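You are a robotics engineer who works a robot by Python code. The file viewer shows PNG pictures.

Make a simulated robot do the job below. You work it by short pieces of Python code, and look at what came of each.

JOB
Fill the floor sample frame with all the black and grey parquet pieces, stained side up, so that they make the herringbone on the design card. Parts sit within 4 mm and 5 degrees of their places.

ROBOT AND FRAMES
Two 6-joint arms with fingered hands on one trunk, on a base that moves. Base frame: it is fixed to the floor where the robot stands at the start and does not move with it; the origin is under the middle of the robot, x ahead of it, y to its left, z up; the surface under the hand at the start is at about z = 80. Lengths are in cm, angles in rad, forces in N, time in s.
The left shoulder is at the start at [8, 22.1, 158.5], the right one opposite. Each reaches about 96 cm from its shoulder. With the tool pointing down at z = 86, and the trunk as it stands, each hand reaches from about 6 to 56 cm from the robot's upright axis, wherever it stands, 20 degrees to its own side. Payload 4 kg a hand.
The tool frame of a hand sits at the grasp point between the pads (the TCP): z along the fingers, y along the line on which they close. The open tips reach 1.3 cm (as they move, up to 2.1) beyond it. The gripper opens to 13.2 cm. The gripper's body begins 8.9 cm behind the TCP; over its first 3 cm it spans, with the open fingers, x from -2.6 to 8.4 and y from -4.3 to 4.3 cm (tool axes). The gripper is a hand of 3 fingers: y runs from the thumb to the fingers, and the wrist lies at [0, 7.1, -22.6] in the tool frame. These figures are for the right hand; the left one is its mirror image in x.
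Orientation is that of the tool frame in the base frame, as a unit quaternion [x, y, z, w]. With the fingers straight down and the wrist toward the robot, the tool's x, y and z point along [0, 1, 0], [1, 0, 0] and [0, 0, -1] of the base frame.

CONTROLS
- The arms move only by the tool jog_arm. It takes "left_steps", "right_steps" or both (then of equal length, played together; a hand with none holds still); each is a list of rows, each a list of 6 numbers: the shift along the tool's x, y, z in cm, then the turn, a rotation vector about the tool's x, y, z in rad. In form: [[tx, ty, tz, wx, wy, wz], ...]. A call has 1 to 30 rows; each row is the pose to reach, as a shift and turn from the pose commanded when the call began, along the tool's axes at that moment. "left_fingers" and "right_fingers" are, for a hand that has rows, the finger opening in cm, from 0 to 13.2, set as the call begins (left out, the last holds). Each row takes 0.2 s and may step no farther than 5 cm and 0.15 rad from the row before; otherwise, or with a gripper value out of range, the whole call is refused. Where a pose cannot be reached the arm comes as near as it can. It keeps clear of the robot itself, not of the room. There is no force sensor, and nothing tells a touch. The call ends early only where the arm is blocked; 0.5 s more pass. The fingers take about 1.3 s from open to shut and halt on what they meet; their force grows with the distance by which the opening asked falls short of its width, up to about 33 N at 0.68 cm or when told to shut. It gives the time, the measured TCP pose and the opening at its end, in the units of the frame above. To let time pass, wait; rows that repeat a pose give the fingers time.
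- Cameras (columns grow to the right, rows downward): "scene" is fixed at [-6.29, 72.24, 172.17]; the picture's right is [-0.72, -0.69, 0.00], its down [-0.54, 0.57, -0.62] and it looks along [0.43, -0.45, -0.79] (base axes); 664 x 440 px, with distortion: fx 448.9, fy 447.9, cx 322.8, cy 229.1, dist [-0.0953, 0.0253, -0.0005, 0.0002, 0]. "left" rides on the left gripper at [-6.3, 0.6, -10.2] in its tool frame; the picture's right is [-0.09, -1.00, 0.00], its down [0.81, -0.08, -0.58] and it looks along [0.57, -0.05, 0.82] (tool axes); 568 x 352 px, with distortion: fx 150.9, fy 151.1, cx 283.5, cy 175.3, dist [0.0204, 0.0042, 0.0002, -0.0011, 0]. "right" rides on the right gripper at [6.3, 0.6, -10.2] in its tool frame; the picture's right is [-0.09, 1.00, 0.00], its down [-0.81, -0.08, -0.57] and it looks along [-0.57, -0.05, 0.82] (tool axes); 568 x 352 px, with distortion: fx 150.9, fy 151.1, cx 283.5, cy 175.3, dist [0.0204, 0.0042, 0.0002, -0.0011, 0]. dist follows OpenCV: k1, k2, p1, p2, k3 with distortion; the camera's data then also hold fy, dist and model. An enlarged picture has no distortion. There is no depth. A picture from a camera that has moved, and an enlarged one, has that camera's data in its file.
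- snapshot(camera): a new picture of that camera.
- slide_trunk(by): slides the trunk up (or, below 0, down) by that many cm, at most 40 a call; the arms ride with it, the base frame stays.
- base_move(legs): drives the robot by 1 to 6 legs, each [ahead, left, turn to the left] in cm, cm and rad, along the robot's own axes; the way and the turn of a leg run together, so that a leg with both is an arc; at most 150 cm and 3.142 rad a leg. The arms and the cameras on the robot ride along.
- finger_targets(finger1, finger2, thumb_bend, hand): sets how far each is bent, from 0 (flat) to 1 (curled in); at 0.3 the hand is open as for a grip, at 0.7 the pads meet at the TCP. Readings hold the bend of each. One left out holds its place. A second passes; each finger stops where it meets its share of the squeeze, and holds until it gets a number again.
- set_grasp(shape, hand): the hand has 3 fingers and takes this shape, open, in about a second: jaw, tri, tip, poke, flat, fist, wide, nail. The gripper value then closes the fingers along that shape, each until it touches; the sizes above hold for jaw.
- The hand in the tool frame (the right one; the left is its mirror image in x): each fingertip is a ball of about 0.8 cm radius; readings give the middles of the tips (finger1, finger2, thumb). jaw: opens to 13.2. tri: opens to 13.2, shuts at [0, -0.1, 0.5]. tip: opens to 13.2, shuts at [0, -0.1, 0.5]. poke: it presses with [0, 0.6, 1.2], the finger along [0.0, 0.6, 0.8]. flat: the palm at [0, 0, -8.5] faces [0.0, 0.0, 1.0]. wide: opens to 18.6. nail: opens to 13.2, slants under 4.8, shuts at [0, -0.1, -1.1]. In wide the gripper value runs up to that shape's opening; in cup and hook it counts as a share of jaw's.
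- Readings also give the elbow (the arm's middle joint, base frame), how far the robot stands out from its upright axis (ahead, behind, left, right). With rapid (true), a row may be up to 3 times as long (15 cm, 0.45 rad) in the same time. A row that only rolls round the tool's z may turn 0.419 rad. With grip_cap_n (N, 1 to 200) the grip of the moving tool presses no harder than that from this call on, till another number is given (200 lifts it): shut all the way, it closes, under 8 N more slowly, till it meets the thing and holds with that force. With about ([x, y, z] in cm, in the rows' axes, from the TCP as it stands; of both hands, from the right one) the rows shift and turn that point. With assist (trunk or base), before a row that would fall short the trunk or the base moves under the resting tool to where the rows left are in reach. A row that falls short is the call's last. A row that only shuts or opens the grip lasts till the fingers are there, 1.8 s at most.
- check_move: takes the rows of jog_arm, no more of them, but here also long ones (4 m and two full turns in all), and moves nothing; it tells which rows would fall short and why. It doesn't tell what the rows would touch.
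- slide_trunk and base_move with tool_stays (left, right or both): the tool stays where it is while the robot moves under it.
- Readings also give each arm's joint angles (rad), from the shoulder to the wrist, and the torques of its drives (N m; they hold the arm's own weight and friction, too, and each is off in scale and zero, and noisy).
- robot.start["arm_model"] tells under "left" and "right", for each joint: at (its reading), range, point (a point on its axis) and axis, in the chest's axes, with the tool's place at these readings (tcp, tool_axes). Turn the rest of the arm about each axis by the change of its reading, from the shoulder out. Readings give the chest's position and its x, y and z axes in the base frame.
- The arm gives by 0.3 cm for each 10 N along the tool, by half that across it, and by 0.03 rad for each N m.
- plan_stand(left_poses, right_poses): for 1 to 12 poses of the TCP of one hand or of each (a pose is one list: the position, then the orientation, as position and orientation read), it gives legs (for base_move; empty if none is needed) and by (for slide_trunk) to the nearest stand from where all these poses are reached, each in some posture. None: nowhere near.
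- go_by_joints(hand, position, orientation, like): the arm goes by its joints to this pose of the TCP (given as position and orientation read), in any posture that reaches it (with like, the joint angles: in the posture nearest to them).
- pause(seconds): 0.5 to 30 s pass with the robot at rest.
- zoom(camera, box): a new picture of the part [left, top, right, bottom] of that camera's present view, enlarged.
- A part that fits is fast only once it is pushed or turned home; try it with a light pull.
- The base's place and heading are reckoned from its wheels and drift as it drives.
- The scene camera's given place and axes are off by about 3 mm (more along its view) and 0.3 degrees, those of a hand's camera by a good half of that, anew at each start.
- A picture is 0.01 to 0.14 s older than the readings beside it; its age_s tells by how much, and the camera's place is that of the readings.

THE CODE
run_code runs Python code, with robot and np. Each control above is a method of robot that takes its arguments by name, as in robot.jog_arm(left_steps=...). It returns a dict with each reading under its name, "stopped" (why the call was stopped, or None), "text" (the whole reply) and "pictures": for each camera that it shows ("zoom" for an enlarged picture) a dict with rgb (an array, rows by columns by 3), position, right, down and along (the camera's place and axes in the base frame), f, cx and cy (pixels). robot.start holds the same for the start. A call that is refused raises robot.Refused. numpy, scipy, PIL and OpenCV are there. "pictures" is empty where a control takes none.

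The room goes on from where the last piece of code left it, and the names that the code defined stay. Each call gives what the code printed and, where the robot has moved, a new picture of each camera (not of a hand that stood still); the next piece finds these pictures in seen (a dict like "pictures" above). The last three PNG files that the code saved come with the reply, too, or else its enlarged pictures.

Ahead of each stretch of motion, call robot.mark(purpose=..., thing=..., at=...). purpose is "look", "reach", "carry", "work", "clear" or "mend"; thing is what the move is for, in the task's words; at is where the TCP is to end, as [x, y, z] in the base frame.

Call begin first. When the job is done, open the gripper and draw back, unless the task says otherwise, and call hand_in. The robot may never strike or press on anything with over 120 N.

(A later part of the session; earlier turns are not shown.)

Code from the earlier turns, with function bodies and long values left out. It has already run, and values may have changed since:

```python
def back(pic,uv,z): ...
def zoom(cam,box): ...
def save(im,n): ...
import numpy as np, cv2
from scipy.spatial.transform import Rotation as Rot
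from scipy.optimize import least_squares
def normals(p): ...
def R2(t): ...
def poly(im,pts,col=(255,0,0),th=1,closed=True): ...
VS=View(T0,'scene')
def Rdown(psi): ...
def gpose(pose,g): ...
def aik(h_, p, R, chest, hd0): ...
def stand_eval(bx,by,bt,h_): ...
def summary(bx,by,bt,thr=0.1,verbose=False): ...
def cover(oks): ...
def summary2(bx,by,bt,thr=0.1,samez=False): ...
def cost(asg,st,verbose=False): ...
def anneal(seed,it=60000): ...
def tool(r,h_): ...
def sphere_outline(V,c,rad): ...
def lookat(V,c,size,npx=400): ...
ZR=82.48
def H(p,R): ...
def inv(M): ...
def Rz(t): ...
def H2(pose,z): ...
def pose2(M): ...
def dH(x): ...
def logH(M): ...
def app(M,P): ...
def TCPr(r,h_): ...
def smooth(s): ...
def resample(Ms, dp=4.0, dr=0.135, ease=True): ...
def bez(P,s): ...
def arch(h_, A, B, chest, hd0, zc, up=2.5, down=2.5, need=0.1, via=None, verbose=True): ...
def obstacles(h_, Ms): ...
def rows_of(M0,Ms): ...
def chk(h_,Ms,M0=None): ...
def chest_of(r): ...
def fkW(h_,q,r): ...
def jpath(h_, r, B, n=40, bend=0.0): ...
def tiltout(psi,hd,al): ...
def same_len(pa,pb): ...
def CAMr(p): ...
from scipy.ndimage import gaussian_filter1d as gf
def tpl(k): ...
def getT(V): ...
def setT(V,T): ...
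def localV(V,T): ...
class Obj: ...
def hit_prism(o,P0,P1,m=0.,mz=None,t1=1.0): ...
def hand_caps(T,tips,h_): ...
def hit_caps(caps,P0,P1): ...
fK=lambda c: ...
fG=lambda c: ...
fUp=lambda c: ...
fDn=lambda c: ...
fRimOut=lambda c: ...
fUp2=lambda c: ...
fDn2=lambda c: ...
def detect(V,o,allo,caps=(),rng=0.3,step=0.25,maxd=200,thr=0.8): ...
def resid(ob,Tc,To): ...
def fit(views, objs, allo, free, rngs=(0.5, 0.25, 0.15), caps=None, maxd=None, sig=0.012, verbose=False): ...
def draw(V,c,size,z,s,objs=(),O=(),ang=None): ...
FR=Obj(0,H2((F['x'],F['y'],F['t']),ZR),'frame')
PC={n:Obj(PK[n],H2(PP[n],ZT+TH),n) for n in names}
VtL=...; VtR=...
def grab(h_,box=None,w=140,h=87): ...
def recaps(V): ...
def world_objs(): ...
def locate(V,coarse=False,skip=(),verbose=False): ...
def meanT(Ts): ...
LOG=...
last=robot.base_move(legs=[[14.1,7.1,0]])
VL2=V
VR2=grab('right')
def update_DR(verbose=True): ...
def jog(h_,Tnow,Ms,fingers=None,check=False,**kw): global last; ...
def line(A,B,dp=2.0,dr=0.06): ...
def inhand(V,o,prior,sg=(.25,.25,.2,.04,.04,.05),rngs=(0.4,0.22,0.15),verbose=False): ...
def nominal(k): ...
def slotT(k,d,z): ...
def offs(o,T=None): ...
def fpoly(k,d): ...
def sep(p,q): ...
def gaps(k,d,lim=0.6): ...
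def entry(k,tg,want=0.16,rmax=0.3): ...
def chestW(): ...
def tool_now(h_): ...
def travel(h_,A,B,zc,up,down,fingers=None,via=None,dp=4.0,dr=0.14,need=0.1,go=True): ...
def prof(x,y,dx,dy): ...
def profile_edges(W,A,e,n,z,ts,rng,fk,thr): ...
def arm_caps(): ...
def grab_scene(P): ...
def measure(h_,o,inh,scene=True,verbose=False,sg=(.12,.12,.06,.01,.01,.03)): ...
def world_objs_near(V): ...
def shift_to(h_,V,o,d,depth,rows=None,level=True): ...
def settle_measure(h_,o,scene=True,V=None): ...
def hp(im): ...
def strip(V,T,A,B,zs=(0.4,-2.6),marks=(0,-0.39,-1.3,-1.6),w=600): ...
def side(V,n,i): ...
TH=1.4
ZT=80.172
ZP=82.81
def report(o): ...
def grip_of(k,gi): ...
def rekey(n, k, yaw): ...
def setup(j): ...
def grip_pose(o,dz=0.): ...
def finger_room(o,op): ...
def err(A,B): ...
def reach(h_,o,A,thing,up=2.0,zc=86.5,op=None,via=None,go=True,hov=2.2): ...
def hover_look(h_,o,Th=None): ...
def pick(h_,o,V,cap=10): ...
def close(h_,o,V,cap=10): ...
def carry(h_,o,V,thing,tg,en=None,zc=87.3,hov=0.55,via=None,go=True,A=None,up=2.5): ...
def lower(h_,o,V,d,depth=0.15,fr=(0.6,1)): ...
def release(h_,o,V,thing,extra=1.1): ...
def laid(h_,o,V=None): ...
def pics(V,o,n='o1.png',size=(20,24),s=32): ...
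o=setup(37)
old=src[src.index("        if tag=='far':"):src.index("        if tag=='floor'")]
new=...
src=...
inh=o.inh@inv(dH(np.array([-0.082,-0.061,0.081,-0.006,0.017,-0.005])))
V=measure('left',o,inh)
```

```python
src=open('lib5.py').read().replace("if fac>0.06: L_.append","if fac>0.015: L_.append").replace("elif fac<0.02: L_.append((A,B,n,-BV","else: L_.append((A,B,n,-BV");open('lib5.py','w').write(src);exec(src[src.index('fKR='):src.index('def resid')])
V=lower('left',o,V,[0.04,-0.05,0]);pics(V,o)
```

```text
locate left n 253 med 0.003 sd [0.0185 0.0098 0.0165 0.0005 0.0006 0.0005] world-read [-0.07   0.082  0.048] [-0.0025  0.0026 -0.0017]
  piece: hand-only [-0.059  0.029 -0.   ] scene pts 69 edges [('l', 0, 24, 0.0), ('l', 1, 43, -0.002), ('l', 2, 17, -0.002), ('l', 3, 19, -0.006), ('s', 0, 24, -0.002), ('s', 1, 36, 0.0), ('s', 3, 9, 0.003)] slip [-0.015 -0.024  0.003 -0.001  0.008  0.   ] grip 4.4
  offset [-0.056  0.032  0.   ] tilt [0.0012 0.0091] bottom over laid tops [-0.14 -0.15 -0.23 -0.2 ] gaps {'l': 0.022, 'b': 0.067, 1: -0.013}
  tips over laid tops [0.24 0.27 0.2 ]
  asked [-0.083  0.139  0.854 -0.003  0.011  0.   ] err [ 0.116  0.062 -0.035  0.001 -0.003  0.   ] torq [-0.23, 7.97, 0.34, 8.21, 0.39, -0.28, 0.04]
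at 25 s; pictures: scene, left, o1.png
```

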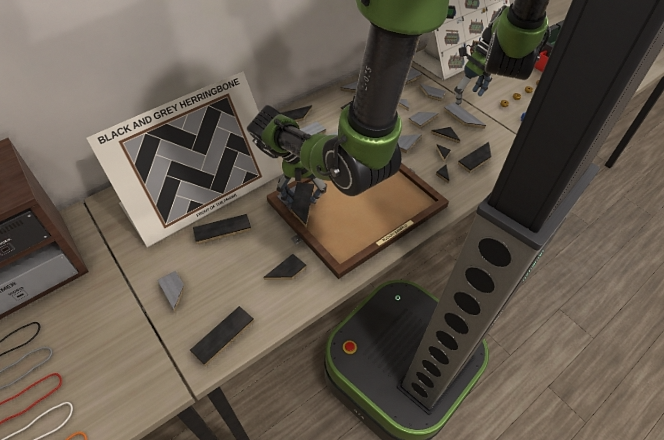

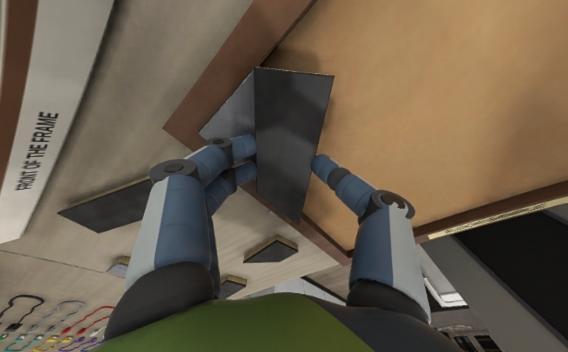

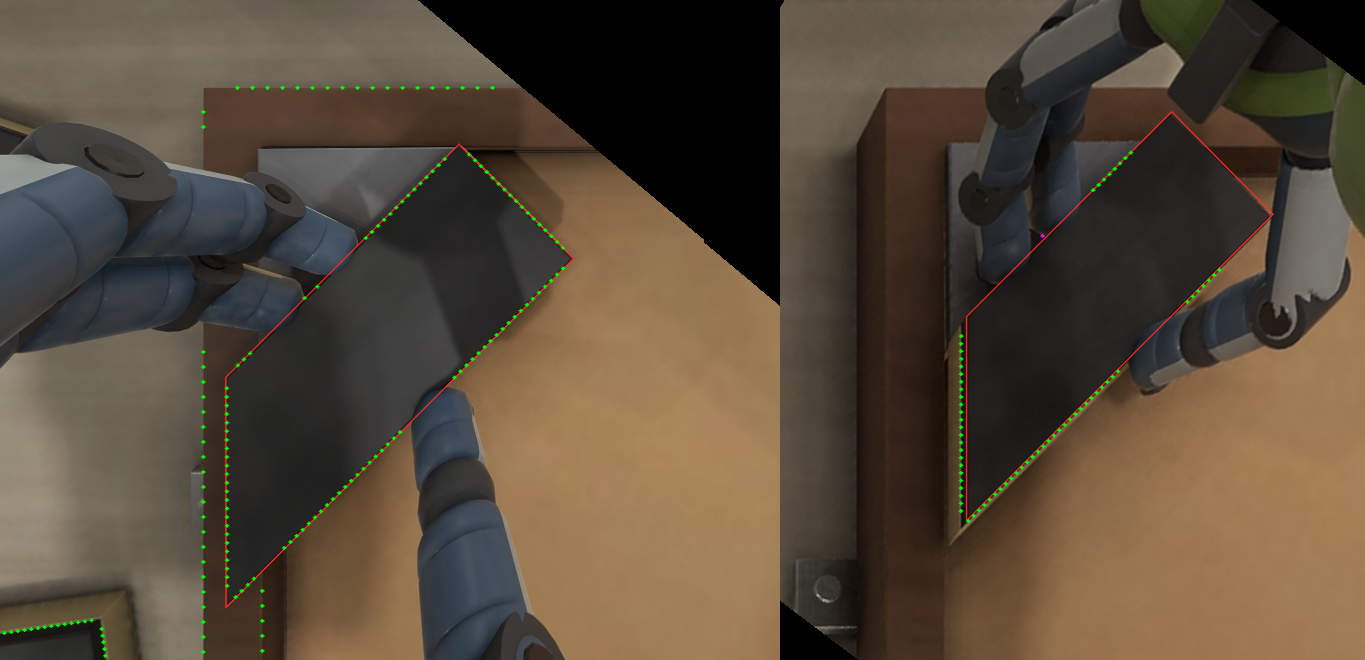

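```python
HIST={'left':[],'right':[]}
def jog(h_,Tnow,Ms,fingers=None,check=False,**kw):
    global last
    rows=rows_of(Tnow,Ms)
    if check:
        c=robot.check_move(**{h_+'_steps':rows})
        bad=[c[k] for k in c if 'short' in k]
        if bad: raise RuntimeError(str(bad))
    a={h_+'_steps':rows}
    if fingers is not None:a[h_+'_fingers']=fingers
    last=robot.jog_arm(**a,**kw)
    HIST[h_].append(dict(rows=rows,T0=Tnow.copy(),r={k:v for k,v in last.items() if k not in('pictures','text')},log=len(LOG)))
    if last['stopped']: print('STOPPED',last['stopped']);print(last['text'])
    return last
V=release('left',o,V,'long black trapezoid');pics(V,o)
```

```text
locate left n 251 med 0.003 sd [0.0187 0.0098 0.0167 0.0005 0.0007 0.0005] world-read [-0.067  0.076  0.049] [-0.0027  0.0018 -0.0015]
  free fit: top [-0.01 -0.03  0.03  0.03] sd z [0.017 0.005 0.006]
  laid L6 2 sd [0.006 0.006 0.001] edges [('l', 0, 24, -0.011), ('l', 1, 55, -0.0), ('l', 2, 17, -0.001), ('s', 0, 24, 0.006), ('s', 1, 43, 0.003)]
  offset [ 0.061 -0.117 -0.011] gaps {'l': 0.059, 'b': 0.244, 1: 0.137}
  shift on release [ 0.116 -0.149 -0.011]
at 27 s; pictures: scene, left, o1.png
```

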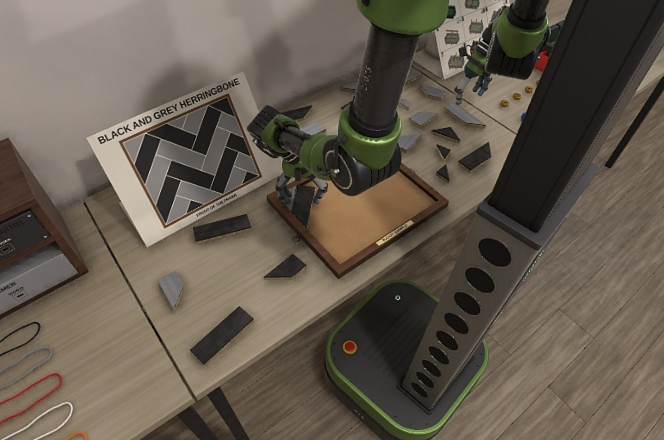

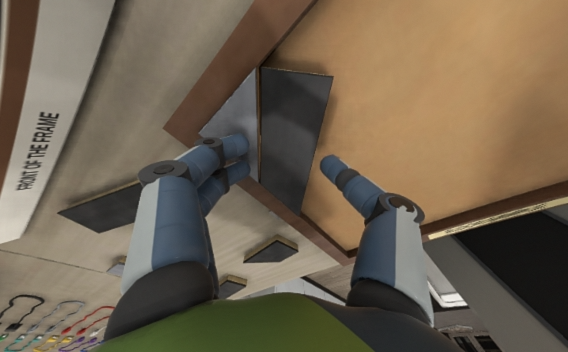

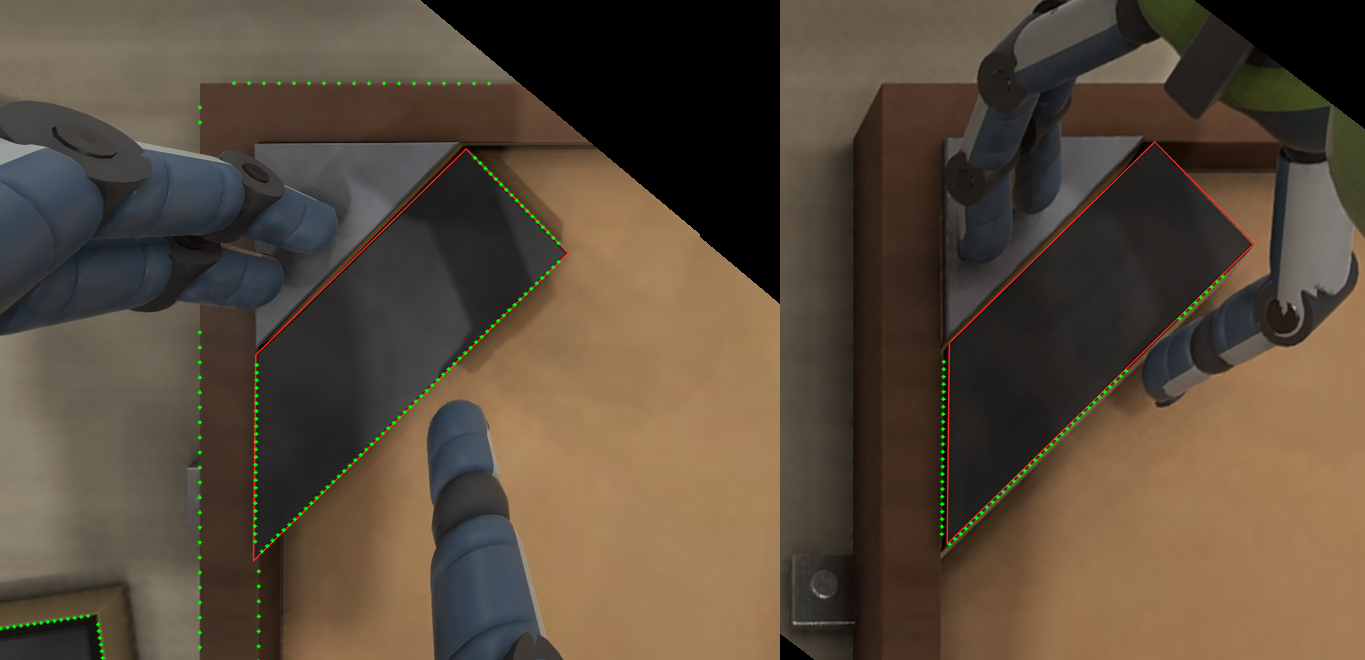

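```python
gx,gy=np.meshgrid(np.linspace(-16,16,9),np.linspace(-13,13,7));GP=app(FR.T,np.c_[gx.ravel(),gy.ravel(),0*gx.ravel()]);out=[]
for x in range(36,62,4):
  for y in range(48,74,4):
    for z in (98,104,110):
      for yaw in (152,110,-101):
        T=H([x,y,z],Rdown(np.radians(yaw)));q,m,el=aik('left',T[:3,3],T[:3,:3],chestW(),0.)
        if m<0.1: continue
        w=app(T,[0,7.06,-22.57]);sh=chestW()+[7.6,22.1,0];caps=[(sh,el,7),(el,el,8),(el,w,6),(w,T[:3,3],5)]
        T2=T.copy();T2[2,3]-=12
        out.append((round(hit_caps(caps,VS.p,GP).mean(),2),x,y,z,yaw,round(float(m),2),min(obstacles('left',[T,T2])),el.round().tolist()))
out=[t for t in out if t[6]>6];out.sort()
for yaw in (152,110,-101): print([t for t in out if t[4]==yaw][:5])
print(back(robot.start['pictures']['scene'],[[88,272],[0,320]],ZT).round(1))
```

```text
[(np.float64(0.0), 60, 72, 98, 152, 0.44, 15.7, [35.0, 48.0, 129.0]), (np.float64(0.0), 60, 72, 110, 152, 0.32, 20.1, [34.0, 47.0, 128.0]), (np.float64(0.02), 60, 72, 104, 152, 0.45, 17.8, [34.0, 47.0, 128.0]), (np.float64(0.05), 56, 72, 110, 152, 0.25, 22.5, [32.0, 46.0, 127.0]), (np.float64(0.06), 56, 72, 98, 152, 0.52, 17.6, [32.0, 46.0, 127.0])]
[(np.float64(0.0), 52, 72, 98, 110, 0.12, 20.7, [33.0, 50.0, 129.0]), (np.float64(0.0), 56, 68, 98, 110, 0.14, 15.3, [34.0, 47.0, 128.0]), (np.float64(0.0), 56, 72, 98, 110, 0.21, 17.6, [36.0, 51.0, 132.0]), (np.float64(0.0), 60, 64, 98, 110, 0.18, 10.3, [36.0, 45.0, 127.0]), (np.float64(0.0), 60, 68, 98, 110, 0.23, 12.3, [37.0, 49.0, 130.0])]
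[(np.float64(0.05), 60, 72, 98, -101, 0.6, 16.6, [34.0, 41.0, 125.0]), (np.float64(0.05), 60, 72, 110, -101, 0.45, 21.8, [35.0, 42.0, 125.0]), (np.float64(0.06), 60, 72, 104, -101, 0.52, 19.0, [34.0, 41.0, 125.0]), (np.float64(0.13), 60, 68, 110, -101, 0.49, 19.9, [33.0, 39.0, 124.0]), (np.float64(0.14), 56, 72, 110, -101, 0.39, 24.7, [32.0, 40.0, 124.0])]
[[76.5 70.  80.2]
 [79.7 91.9 80.2]]
at 27 s; pictures: none, as the robot has not moved
```

```python
MX=update_DR();GZ=ZT+TH+0.30
def jog2(P,fing={},**kw):
    global last
    a={h_+'_steps':rows_of(*P[h_]) for h_ in P};c=robot.check_move(**a);bad=[c[k] for k in c if 'short' in k]
    if bad: raise RuntimeError(str(bad))
    last=robot.jog_arm(**a,**{h_+'_fingers':v for h_,v in fing.items()},**kw)
    for h_ in P: HIST[h_].append(dict(rows=a[h_+'_steps'],T0=P[h_][0].copy(),r={k:v for k,v in last.items() if k not in('pictures','text')},log=len(LOG)))
    if last['stopped']: print('STOPPED',last['stopped']);print(last['text'])
AL=getT(V)@inv(MX['left']);AR=getT(VR2)@inv(MX['right'])
o=setup(113);Th=grip_pose(o,2.2);print(finger_room(o,6.5))
PARKL=H([56,65,98],Rdown(np.radians(125)))
pL=arch('left',AL,PARKL,chestW(),0.,92,2.5,0.01,via=[42,40]);pR=[AR,H(Th[:3,3]+[0,0,1],Th[:3,:3]),Th]
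print(obstacles('left',pL));rl,rr=same_len(pL,pR);print(len(rl))
robot.mark(purpose='reach',thing='long grey trapezoid',at=grip_pose(o)[:3,3].tolist())
jog2({'left':(AL,rl),'right':(AR,rr)},{'right':6.5})
V=hover_look('right',o,Th);pics(V,o)
```

```text
drift [-0.0319 -0.1199  0.0354  0.      0.      0.0018] mounts {'left': [-6.124, 0.682, -10.274], 'right': [6.439, 0.762, -10.227]} rms [1.18 0.58 0.96 1.17 0.83 0.66]
3.44
left turn 89 deg, tilt 0.24, margins 0.23 0.10 0.24, q7 0.78>1.30, elbow z>121
(9.7, 24.3)
16
locate right n 344 med 0.005 sd [0.0106 0.0104 0.0137 0.0006 0.0005 0.0005] world-read [-0.017  0.077 -0.032] [0.0011 0.004  0.0015]
  hover err [ 0.036  0.079  0.026 -0.004 -0.004 -0.004]
  piece refit [ 0.008 -0.002 -0.001] 132 0.006
at 30 s; pictures: scene, right, left, o1.png
```

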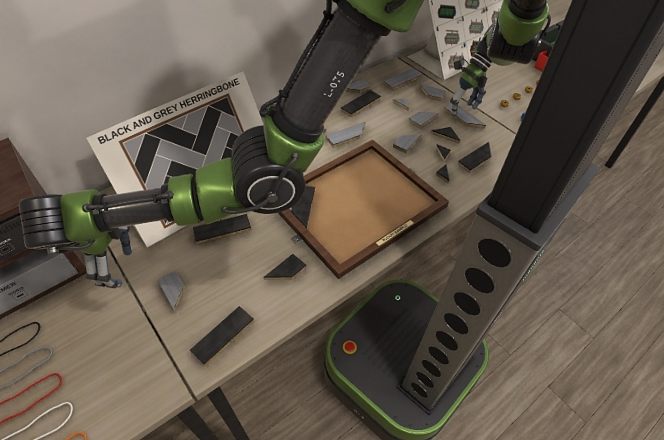

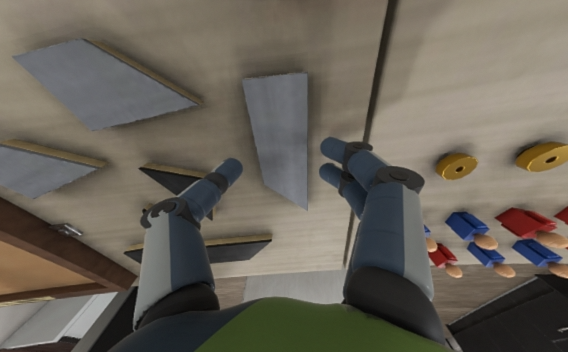

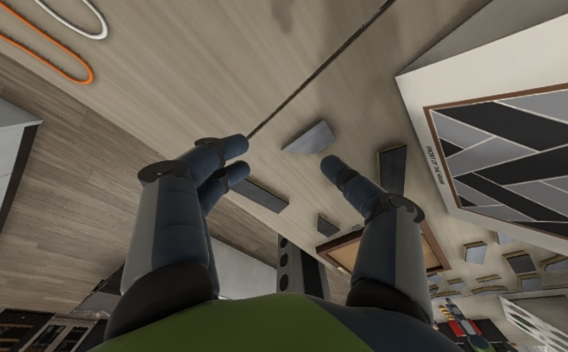

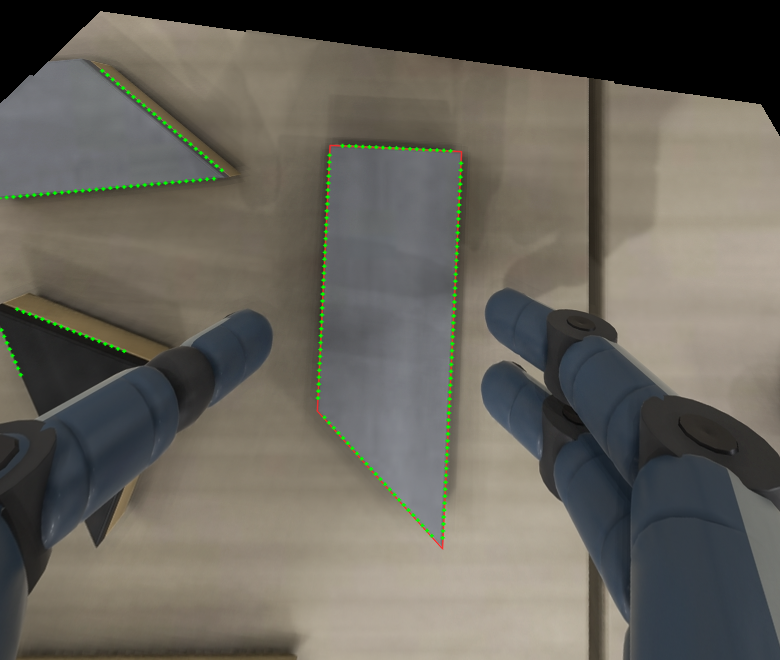

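```python
MX['left'][:3,3]=[-6.2,0.6,-10.27];MX['right'][:3,3]=[6.43,0.74,-10.22];V.tool=getT(V)@inv(MX['right'])
lib12=r'''
ZFL=ZP-TH
def low_pt(k,lean):
    p=tpl(k);s=p@lean;m=s>s.max()-0.05;return np.r_[p[m].mean(0),-TH]
def tiltT(o,d,clear,theta=None):
    # slot pose d, turned by theta about its low edge, which is clear cm over the floor
    theta=o.theta if theta is None else theta;c=low_pt(o.k,o.lean);ax=np.array([-o.lean[1],o.lean[0],0])
    return slotT(o.k,d,ZP+clear)@H(c,np.eye(3))@dH(np.r_[0,0,0,ax*theta])@H(-c,np.eye(3))
def flat_of(o,T=None):
    T=inv(FR.T)@(o.T if T is None else T);c=low_pt(o.k,o.lean);ax=np.array([-o.lean[1],o.lean[0],0]);e=T[:3,:3]@ax
    t=np.arctan2(ax[0]*e[1]-ax[1]*e[0],ax[:2]@e[:2]);m=app(T,c)
    return np.r_[m[:2]-R2(t)@c[:2]-nominal(o.k),t],m[2]+ZR-ZFL,e[2]
def pdist(p,c):
    e=np.roll(p,-1,0)-p;t=np.clip(((c-p)*e).sum(1)/(e*e).sum(1),0,1)
    return 0. if ((c-p)*normals(p)).sum(1).max()<0 else np.linalg.norm(p+t[:,None]*e-c,axis=1).min()
def tip_room(T,tips,o,grow=0.):
    out=[]
    for tp,r in zip(tips,(0.87,0.87,0.96)):
        c=app(T,np.array(tp)+[0,np.sign(tp[1])*grow,0]);best=c[2]-r-ZFL
        for q in [FR]+[x for x in PC.values() if getattr(x,'placed',False) and x is not o]:
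            for p,_,_ in q.prisms():
                d=pdist(app(q.T,np.c_[p,np.zeros(len(p))])[:,:2],c[:2]);best=min(best,np.hypot(d,max(c[2]-q.T[2,3],0))-r)
        out.append(best)
    return np.round(out,2)
def report(o):
    if getattr(o,'theta',0):
        d,hz,sl=flat_of(o);zb=o.poly(-TH)[:,2]-ZFL
        print('  flat offset',d.round(3),'corners over floor',zb.round(2),'gaps',gaps(o.k,d));return d
    d=offs(o);E=Rot.from_matrix((inv(FR.T)@o.T)[:3,:3]).as_rotvec();zb=o.poly(-TH)[:,2]-ZP
    print('  offset',d.round(3),'tilt',E[:2].round(4),'bottom over laid tops',zb.round(2),'gaps',gaps(o.k,d));return d
def cur_off(o): return flat_of(o)[0] if getattr(o,'theta',0) else offs(o)
def poseT(o,d,h):
    # h: height over the release height
    return tiltT(o,d,o.clear+h) if getattr(o,'theta',0) else slotT(o.k,d,ZP+TH-o.depth+h)
def plan_tilt(h_,o,tips,d,lean,room=0.2,clear=0.05):
    o.lean=np.array(lean,float)/np.linalg.norm(lean);o.clear=clear
    for th in np.arange(0.1,0.36,0.01):
        o.theta=th;T=tiltT(o,d,clear)@inv(o.inh);r=tip_room(T,tips,o);r2=tip_room(T,tips,o,0.6)
        if min(r.min(),r2.min()+0.05)>=room: break
    q,m,el=aik(h_,T[:3,3],T[:3,:3],chestW(),0.);print('theta %.2f'%o.theta,'tip room',r,r2,'q',q.round(2),'margin %.2f'%m)
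def carry(h_,o,V,thing,tg,en=None,zc=87.3,hov=None,via=None,go=True,A=None,up=2.5,down=1.2):
    o.tg=np.array(tg,float);o.en=entry(o.k,o.tg) if en is None else np.array(en,float);print('entry',o.en.round(2),gaps(o.k,o.en),'target',gaps(o.k,o.tg))
    if not hasattr(o,'depth'): o.depth=0.15
    hov=hov or (1.7 if getattr(o,'theta',0) else 0.7);Th=poseT(o,o.en,hov)@inv(o.inh)
    if go: robot.mark(purpose='carry',thing=thing,at=(poseT(o,o.tg,0)@inv(o.inh))[:3,3].tolist())
    travel(h_,V.tool if A is None else A,Th,zc,up,down,go=go)
    if not go: return
    V=measure(h_,o,o.inh.copy());print('  hover err',err(V.tool,Th));return V
def lower(h_,o,V,d,h=0.,fr=(0.5,0.9,1),bias=None,**kw):
    B=poseT(o,d,h)@inv(o.inh);A=V.tool;B2=B if bias is None else H(B[:3,3]+bias[:3],Rot.from_rotvec(bias[3:]).as_matrix()@B[:3,:3]);Ms=[]
    x=Rot.from_matrix(A[:3,:3].T@B2[:3,:3]).as_rotvec();dp=B2[:3,3]-A[:3,3]
    for s in fr:
        a=min(1,s*1.6);Ms.append(H(A[:3,3]+dp*[a,a,s],A[:3,:3]@Rot.from_rotvec(x*a).as_matrix()))
    jog(h_,A,Ms,**kw)
    V=measure(h_,o,o.inh.copy());print('  asked',np.r_[dp,x].round(3),'err',err(V.tool,B),'torq',last[h_+'_joint torques']);return V
def release(h_,o,V,thing,extra=0.9):
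    robot.mark(purpose='clear',thing=thing,at=V.tool[:3,3].tolist())
    d0=cur_off(o);jog(h_,V.tool,[V.tool],fingers=o.g[2]+extra);o.T=slotT(o.k,d0,ZP)
    V=laid(h_,o);print('  shift on release',(offs(o)-d0).round(3));return V
'''
open('lib12.py','w').write(lib12);exec(lib12)
src=open('lib9.py').read().replace("print('  tips over laid tops',(app(V.tool,V.tips)[:,2]-[0.86,0.86,0.96]-ZP).round(2))","print('  tip room',tip_room(V.tool,V.tips,o))");open('lib9.py','w').write(src);exec(src)
V=pick('right',o,V);pics(V,o);save(zoom('right',[190,100,380,218])['rgb'],'o2.png');print(last['right_fingertips'],logH(o.inh).round(3))
for d in ([0.05,-0.1,0],[0.1,-0.15,0],[0.1,-0.2,0]): print(d,gaps(3,d))
plan_tilt('right',o,V.tips,[0.1,-0.15,0],[1,-1])
carry('right',o,V,'long grey trapezoid',[0.05,-0.15,0],go=False)
```

```text
locate right n 297 med 0.004 sd [0.01   0.0079 0.0129 0.0005 0.0006 0.0005] world-read [ 0.088 -0.016  0.042] [0.0015 0.0037 0.0005]
  grip pose err [ 0.032 -0.032 -0.03   0.001  0.004  0.006]
locate right n 176 med 0.002 sd [0.0223 0.0251 0.0245 0.0006 0.0013 0.0009] world-read [ 0.102 -0.028  0.066] [0.0012 0.003  0.0012]
  grip 4.35 hand moved [ 0.014 -0.012 -0.016 -0.    -0.001  0.001]
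piece R10 n 109 med 0.004 sd [0.0086 0.0057 0.0147 0.0037 0.0024 0.0011] moved [ 0.027  0.03   0.046  0.001 -0.002  0.002] top z 81.618 tips z [-0.3  -0.18 -0.18]
[[1.2, 2.97, 0.5], [-1.25, 2.96, 0.4], [-0.04, -3.1, 0.39]] [-0.033  0.092  0.208 -2.897 -1.208  0.007]
[0.05, -0.1, 0] {'l': 0.128, 2: 0.047}
[0.1, -0.15, 0] {'l': 0.178, 2: 0.117}
[0.1, -0.2, 0] {'l': 0.178, 2: 0.153}
theta 0.35 tip room [-0.01  0.09  0.7 ] [-0.22 -0.11  0.89] q [-1.18 -0.14 -0.    1.27 -1.26 -0.49 -1.62] margin 0.68
entry [ 0.11 -0.21  0.  ] {'l': 0.188, 2: 0.167} target {'l': 0.128, 2: 0.082}
right turn 318 deg, tilt 0.48, margins 0.31 0.11 0.68, q7 0.60>-1.73, elbow z>121
rows 29 card, wall (16.6, 27.3) other hand 39.3 {'rapid': True}
['row 17, 18, 19, 20, 21, 22, 23, 24, 25, 26, 27, 28, 29 (row 17: joint 6 at its end (1 is at the shoulder); short by 1.0 cm and 2.007 rad; another posture of the arm reaches the last pose; with assist the robot looks for a place from which the rows are in reach)']
at 34 s; pictures: scene, right, o1.png, o2.png
```

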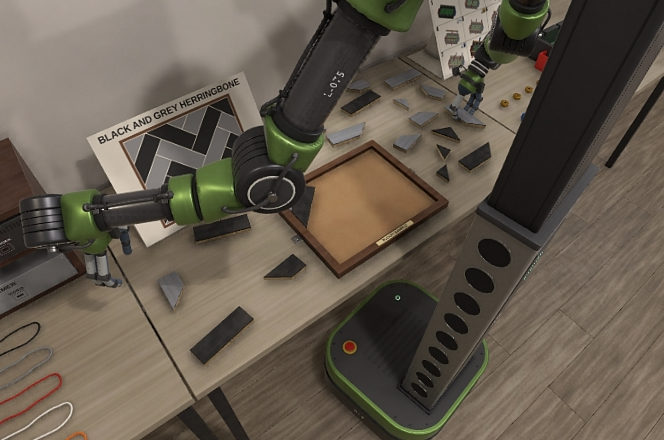

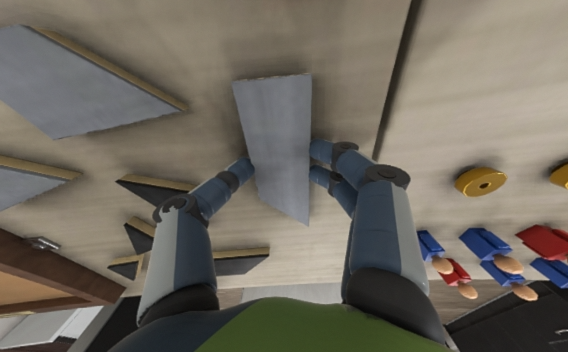

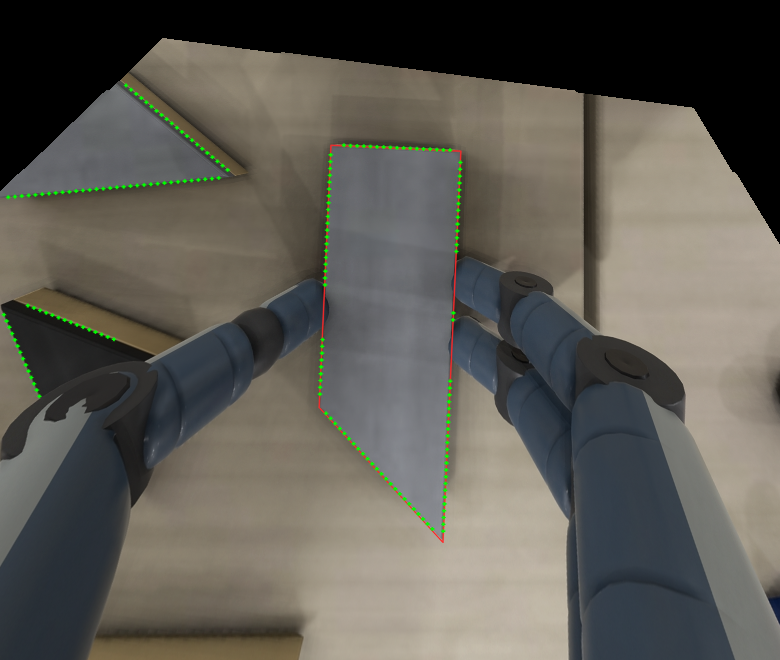

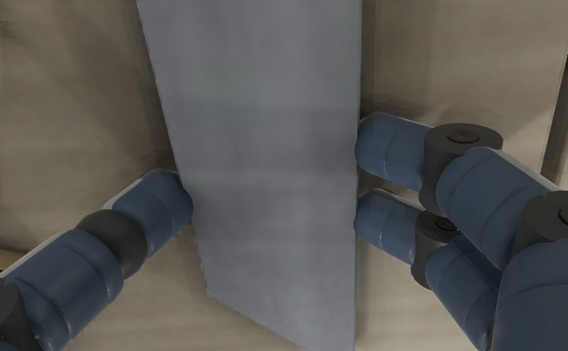

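```python
lib13=r'''
def rows_of(M0,Ms):
    out=[];pv=np.zeros(3)
    for M in Ms:
        x=logH(inv(M0)@M);n=np.linalg.norm(x[3:])
        if n>1e-6:
            c=[x[3:]*(1+2*np.pi*k/n) for k in (0,-1,1)];x[3:]=min(c,key=lambda v:np.linalg.norm(v-pv))
        pv=x[3:].copy();out.append(x.tolist())
    return out
NOMT=lambda h_,w:np.array([[1.2*(1 if h_=='right' else -1),w/2+0.8,0.48],[-1.2*(1 if h_=='right' else -1),w/2+0.8,0.48],[0,-w/2-0.9,0.36]])
def plan_tilt(h_,o,d,lean,room=0.17):
    tips=NOMT(h_,last[h_+'_grip_width']);o.lean=np.array(lean,float)/np.linalg.norm(lean);done=False
    for clear in np.arange(0.04,1.3,0.02):
        best=None
        for th in np.arange(0.02,0.3,0.01):
            T=tiltT(o,d,clear,th)@inv(o.inh);r=tip_room(T,tips,o);r2=tip_room(T,tips,o,0.55);s=min(r.min(),r2.min()+0.06)
            if best is None or s>best[0]: best=(s,th,T,r,r2)
        if best[0]>=room: break
    s,o.theta,T,r,r2=best;o.clear=clear
    q,m,el=aik(h_,T[:3,3],T[:3,:3],chestW(),0.);print('theta %.2f clear %.2f'%(o.theta,clear),'tip room',r,r2,'q',q.round(2),'margin %.2f'%m)
'''
open('lib13.py','w').write(lib13);exec(lib13)
plan_tilt('right',o,[0.1,-0.15,0],[1,-1])
Ms=carry('right',o,V,'long grey trapezoid',[0.05,-0.15,0],en=[0.1,-0.15,0],go=False,zc=88.5)
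Ms=arch('right',V.tool,poseT(o,o.en,1.7)@inv(o.inh),chestW(),0.,88.5,2.5,1.2)
for M in Ms[::5]:
    T=M@o.inh;q,m,el=aik('right',M[:3,3],M[:3,:3],chestW(),0.);print(M[:3,3].round(1),q.round(2),el.round(),app(T,np.c_[tpl(3),np.full(4,-TH)])[:,2].min().round(1))
```

```text
theta 0.22 clear 0.16 tip room [0.24 0.25 0.19] [0.12 0.13 0.31] q [-1.13 -0.1  -0.    1.28 -0.89 -0.51 -2.  ] margin 0.73
entry [ 0.1  -0.15  0.  ] {'l': 0.178, 2: 0.117} target {'l': 0.128, 2: 0.082}
right turn 318 deg, tilt 0.52, margins 0.31 0.11 0.73, q7 0.60>-2.08, elbow z>121
rows 29 card, wall (16.3, 27.3) other hand 38.6 {'rapid': True}
[]
right turn 318 deg, tilt 0.52, margins 0.31 0.11 0.73, q7 0.60>-2.08, elbow z>121
[ 41.8 -45.2  81.8] [ 1.1   0.23  0.    0.9   0.41 -1.69  0.6 ] [ 27. -26. 123.] 80.2
[ 41.8 -44.4  85.5] [ 1.06  0.13  0.    1.16  0.32 -1.86  0.48] [ 26. -23. 122.] 83.7
[ 42.  -41.3  86.6] [ 0.96  0.    0.    1.36  0.15 -1.9   0.22] [ 24. -18. 121.] 84.5
[ 42.1 -36.3  87.4] [ 0.79 -0.16 -0.    1.56 -0.04 -1.85 -0.04] [ 20. -14. 121.] 85.2
[ 42.3 -29.9  88. ] [ 0.5  -0.33 -0.    1.72 -0.21 -1.73 -0.22] [ 14. -11. 122.] 85.0
[ 42.6 -22.4  88.4] [ 0.07 -0.45 -0.    1.79 -0.36 -1.66 -0.26] [  9. -14. 123.] 84.7
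[ 42.9 -14.5  88.5] [-0.44 -0.44 -0.    1.77 -0.48 -1.72 -0.29] [ 10. -20. 123.] 84.7
[43.1 -6.4 88.5] [-0.82 -0.36 -0.    1.68 -0.62 -1.78 -0.49] [ 15. -22. 122.] 85.1
[43.4  1.2 88.3] [-1.06 -0.25 -0.    1.58 -0.77 -1.71 -0.83] [ 19. -20. 121.] 85.1
[43.6  8.1 88. ] [-1.18 -0.17 -0.    1.49 -0.89 -1.51 -1.17] [ 21. -17. 121.] 85.3
[43.8 13.7 87.7] [-1.23 -0.13 -0.    1.44 -0.95 -1.22 -1.47] [ 21. -16. 121.] 85.4
[43.9 17.7 87.3] [-1.21 -0.12 -0.    1.42 -0.93 -0.9  -1.75] [ 21. -16. 121.] 85.2
[44.  19.4 86.7] [-1.15 -0.13 -0.    1.42 -0.81 -0.62 -2.06] [ 21. -16. 121.] 84.7
at 34 s; pictures: scene
```

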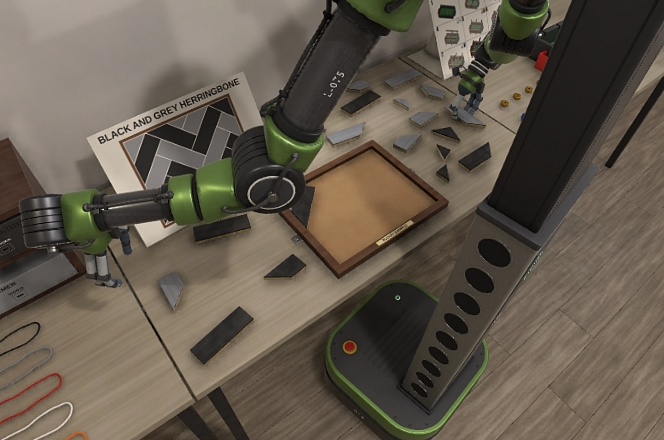

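```python
V=carry('right',o,V,'long grey trapezoid',[0.05,-0.15,0],en=[0.12,-0.17,0],zc=89.5,via=[56,-12]);pics(V,o);print(last['t'])
```

```text
entry [ 0.12 -0.17  0.  ] {'l': 0.198, 2: 0.146} target {'l': 0.128, 2: 0.082}
right turn 318 deg, tilt 0.56, margins 0.31 0.10 0.73, q7 0.60>-2.08, elbow z>121
rows 29 card, wall (16.6, 27.3) other hand 38.6 {'rapid': True}
locate right n 403 med 0.005 sd [0.0137 0.0079 0.0082 0.0003 0.0004 0.0003] world-read [-0.081  0.017  0.085] [ 0.0014  0.0016 -0.0002]
  piece: hand-only [ 0.382 -0.393 -0.004] scene pts 65 edges [('r', 0, 19, -0.001), ('r', 1, 33, -0.002), ('r', 2, 17, 0.0), ('r', 3, 27, 0.003), ('s', 0, 24, 0.001), ('s', 1, 32, 0.01), ('s', 3, 9, 0.013)] slip [ 0.007 -0.008 -0.006  0.003 -0.004  0.001] grip 4.35
  flat offset [ 0.15  -0.139 -0.004] corners over floor [2.8  1.74 1.87 2.88] gaps {'l': 0.198, 2: 0.17}
  tip room [1.89 1.99 1.81]
  hover err [ 0.028 -0.01  -0.044 -0.005 -0.    -0.004]
40.1
at 40 s; pictures: scene, right, o1.png
```

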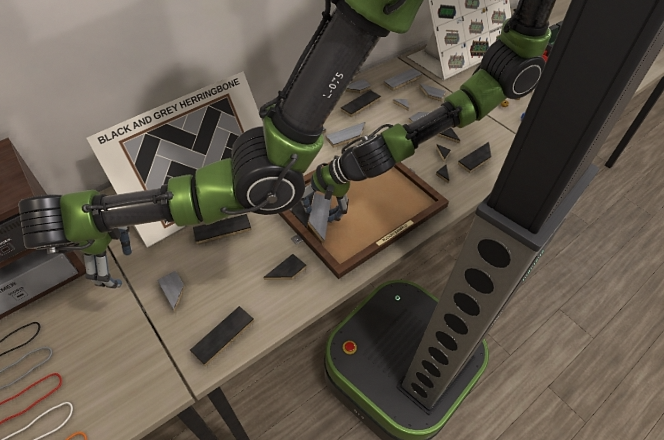

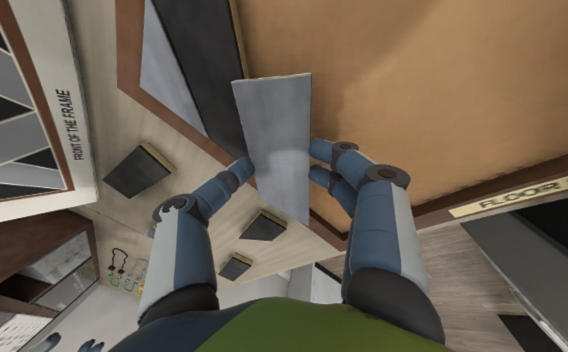

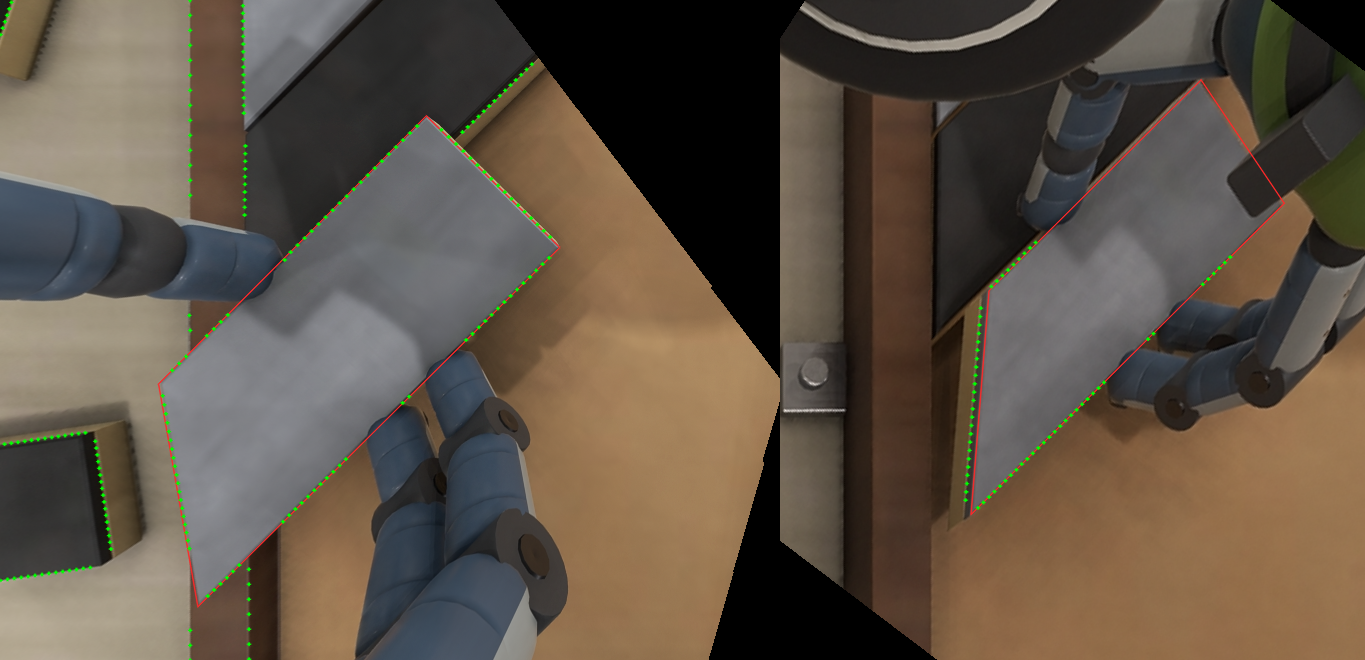

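```python
V=lower('right',o,V,[0.06,-0.13,0]);pics(V,o)
```

```text
locate right n 411 med 0.005 sd [0.0141 0.0078 0.0089 0.0003 0.0004 0.0004] world-read [-0.123 -0.005  0.127] [-0.0001 -0.0001 -0.0025]
  piece: hand-only [ 0.324 -0.354  0.003] scene pts 70 edges [('r', 0, 24, 0.001), ('r', 1, 33, -0.003), ('r', 2, 17, 0.003), ('r', 3, 27, 0.002), ('s', 0, 24, 0.003), ('s', 1, 32, 0.009), ('s', 3, 5, 0.019)] slip [-0.004 -0.001  0.001 -0.001 -0.001 -0.   ] grip 4.35
  flat offset [ 0.067 -0.112  0.004] corners over floor [1.22 0.19 0.17 1.21] gaps {'l': 0.148, 2: 0.045}
  tip room [0.24 0.36 0.2 ]
  asked [ 0.029  0.067 -1.649  0.004 -0.01  -0.002] err [ 0.018 -0.018  0.02   0.002 -0.     0.004] torq [-0.26, 6.65, 1.37, 6.36, -0.56, 0.47, -0.11]
at 41 s; pictures: scene, right, o1.png
```

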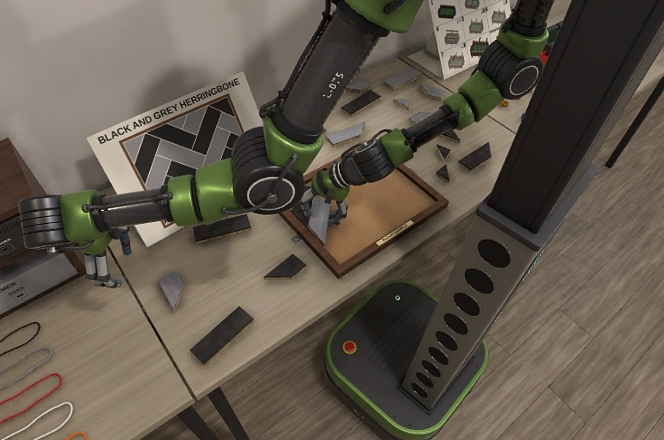

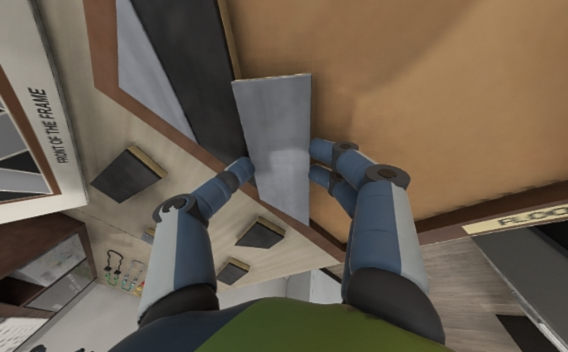

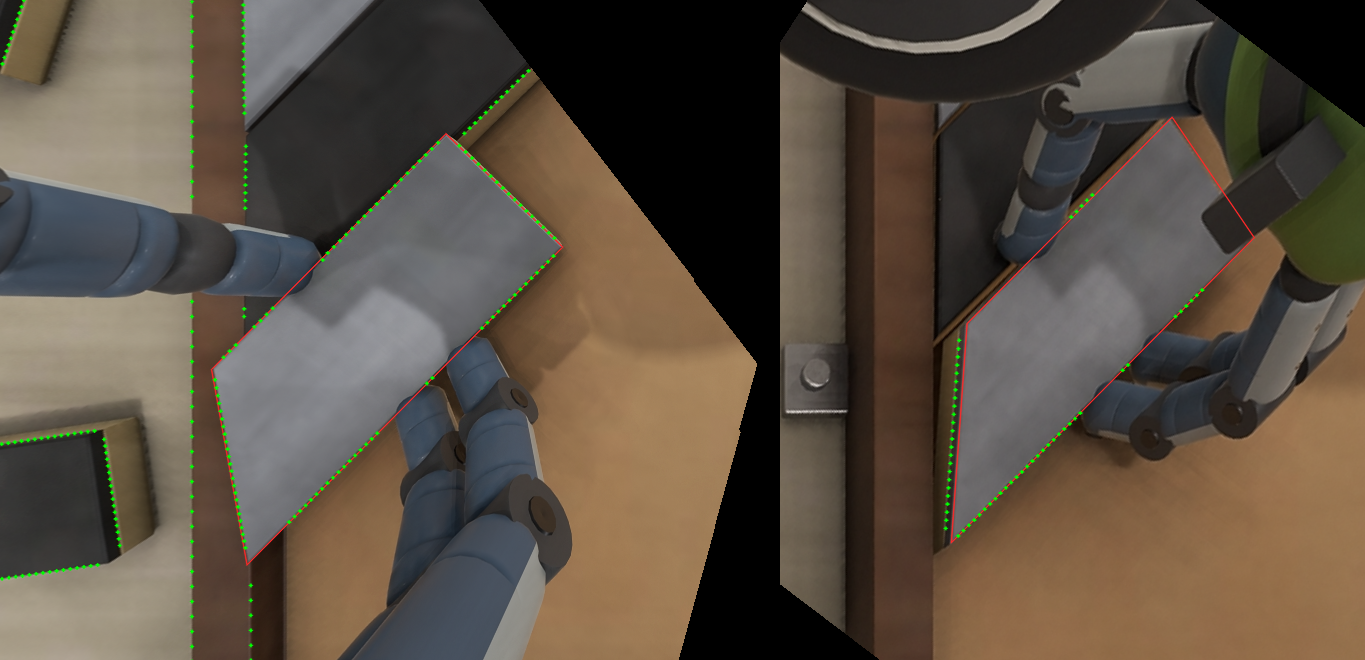

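```python
V=release('right',o,V,'long grey trapezoid');pics(V,o);print(last['right_fingertips'],last['right_grip_width'])
```

```text
locate right n 412 med 0.005 sd [0.0142 0.0077 0.009  0.0004 0.0004 0.0004] world-read [-0.126 -0.005  0.122] [-0.0016 -0.0014 -0.0026]
  free fit: top [0.   0.   0.07 0.05] sd z [0.075 0.018 0.006]
  laid R10 3 sd [0.006 0.006 0.001] edges [('r', 0, 24, 0.002), ('r', 1, 55, -0.006), ('r', 2, 17, -0.003), ('s', 0, 24, -0.007), ('s', 1, 48, 0.004)]
  offset [ 0.185 -0.188  0.002] gaps {'l': 0.264, 2: 0.191}
  shift on release [ 0.118 -0.076 -0.002]
[[1.21, 3.49, 0.45], [-1.2, 3.47, 0.56], [0.02, -3.59, 0.39]] 5.47
at 42 s; pictures: scene, right, o1.png
```

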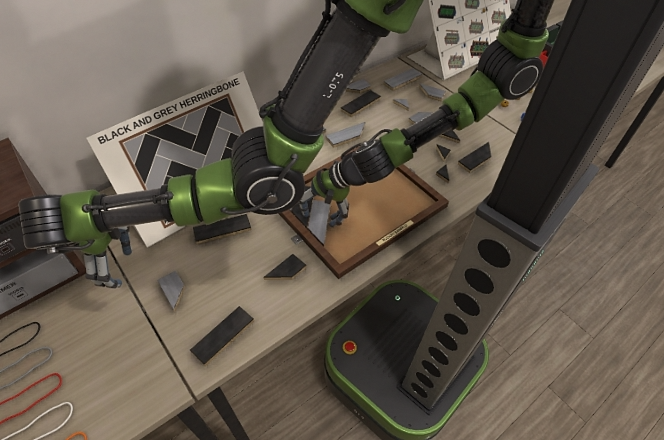

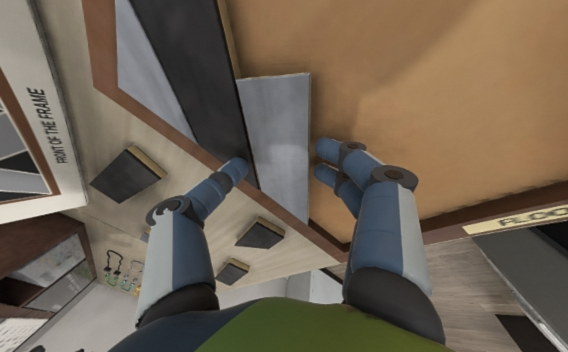

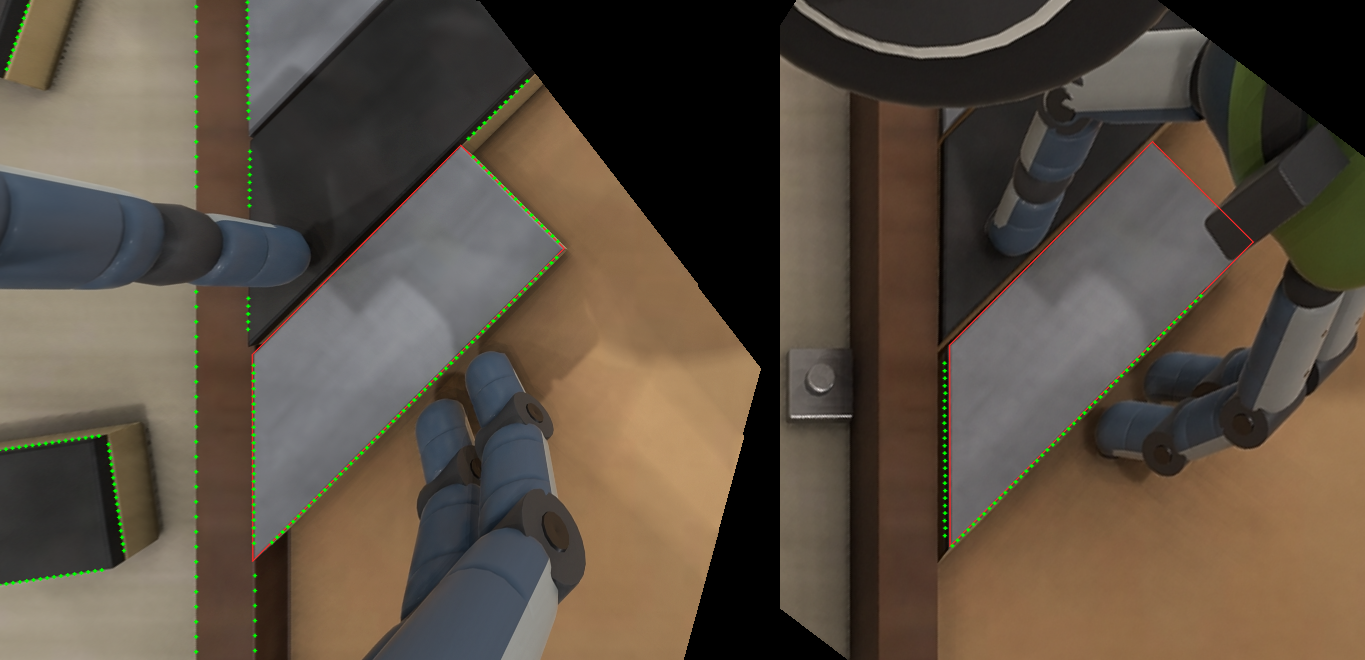

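```python
def tipfit(V,h_,w,show=None):
    T=getT(V)@inv(MX[h_]);tips=NOMT(h_,w);out=[];ims=[]
    for tp,r in zip(tips,(0.8,0.8,0.86)):
        c=app(T,tp);im,px=lookat(V,c,3.2,320);f=im.astype(np.float32);b=cv2.GaussianBlur(f[...,2]-f[...,0],(0,0),1.2)
        d=px(app(T,tp+[0,-np.sign(tp[1])*0.6,0.6]))-160;a0=np.arctan2(d[1],d[0]);P=[]
        for a in a0+np.radians(np.arange(-50,51,5)):
            rr=np.arange(45,115,0.5);u=(160+rr*np.cos(a)).astype(np.float32);v=(160+rr*np.sin(a)).astype(np.float32)
            pr=cv2.remap(b,u[None],v[None],cv2.INTER_LINEAR)[0];g=-gf(pr,3,order=1);j=np.argmax(g)
            if g[j]>0.25: P.append((u[j],v[j]))
        P=np.array(P)
        def res(x):
            O=px(sphere_outline(V,app(T,tp+[x[0],x[1],0]),r));cc=O[:-1].mean(0);R=np.linalg.norm(O-cc,axis=1).mean();return np.linalg.norm(P-cc,axis=1)-R
        S=least_squares(res,[0,0],loss='soft_l1',diff_step=None,x_scale=0.1);out.append(np.r_[S.x,np.median(np.abs(S.fun))/100])
        poly(im,px(sphere_outline(V,app(T,tp+[S.x[0],S.x[1],0]),r)));[cv2.circle(im,(int(a),int(b_)),1,(0,255,0),-1) for a,b_ in P];ims.append(im)
    print(h_,np.round(out,3).tolist());return np.hstack(ims)
a=tipfit(V,'right',5.47);b=tipfit(VtR,'right',6.71);c=tipfit(VtL,'left',5.73);d=tipfit(VL2,'left',5.73)
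save(np.vstack([a,b,c]),'o1.png')
```

```text
right [[0.001, -0.063, 0.006], [0.109, -0.074, 0.003], [0.065, -0.04, 0.011]]
right [[-0.004, -0.094, 0.007], [0.107, -0.09, 0.004], [0.051, -0.031, 0.003]]
left [[-0.013, -0.044, 0.005], [-0.111, -0.042, 0.003], [-0.085, -0.035, 0.004]]
left [[-0.02, -0.043, 0.006], [-0.118, -0.034, 0.004], [-0.078, -0.029, 0.003]]
at 42 s; pictures: o1.png
```

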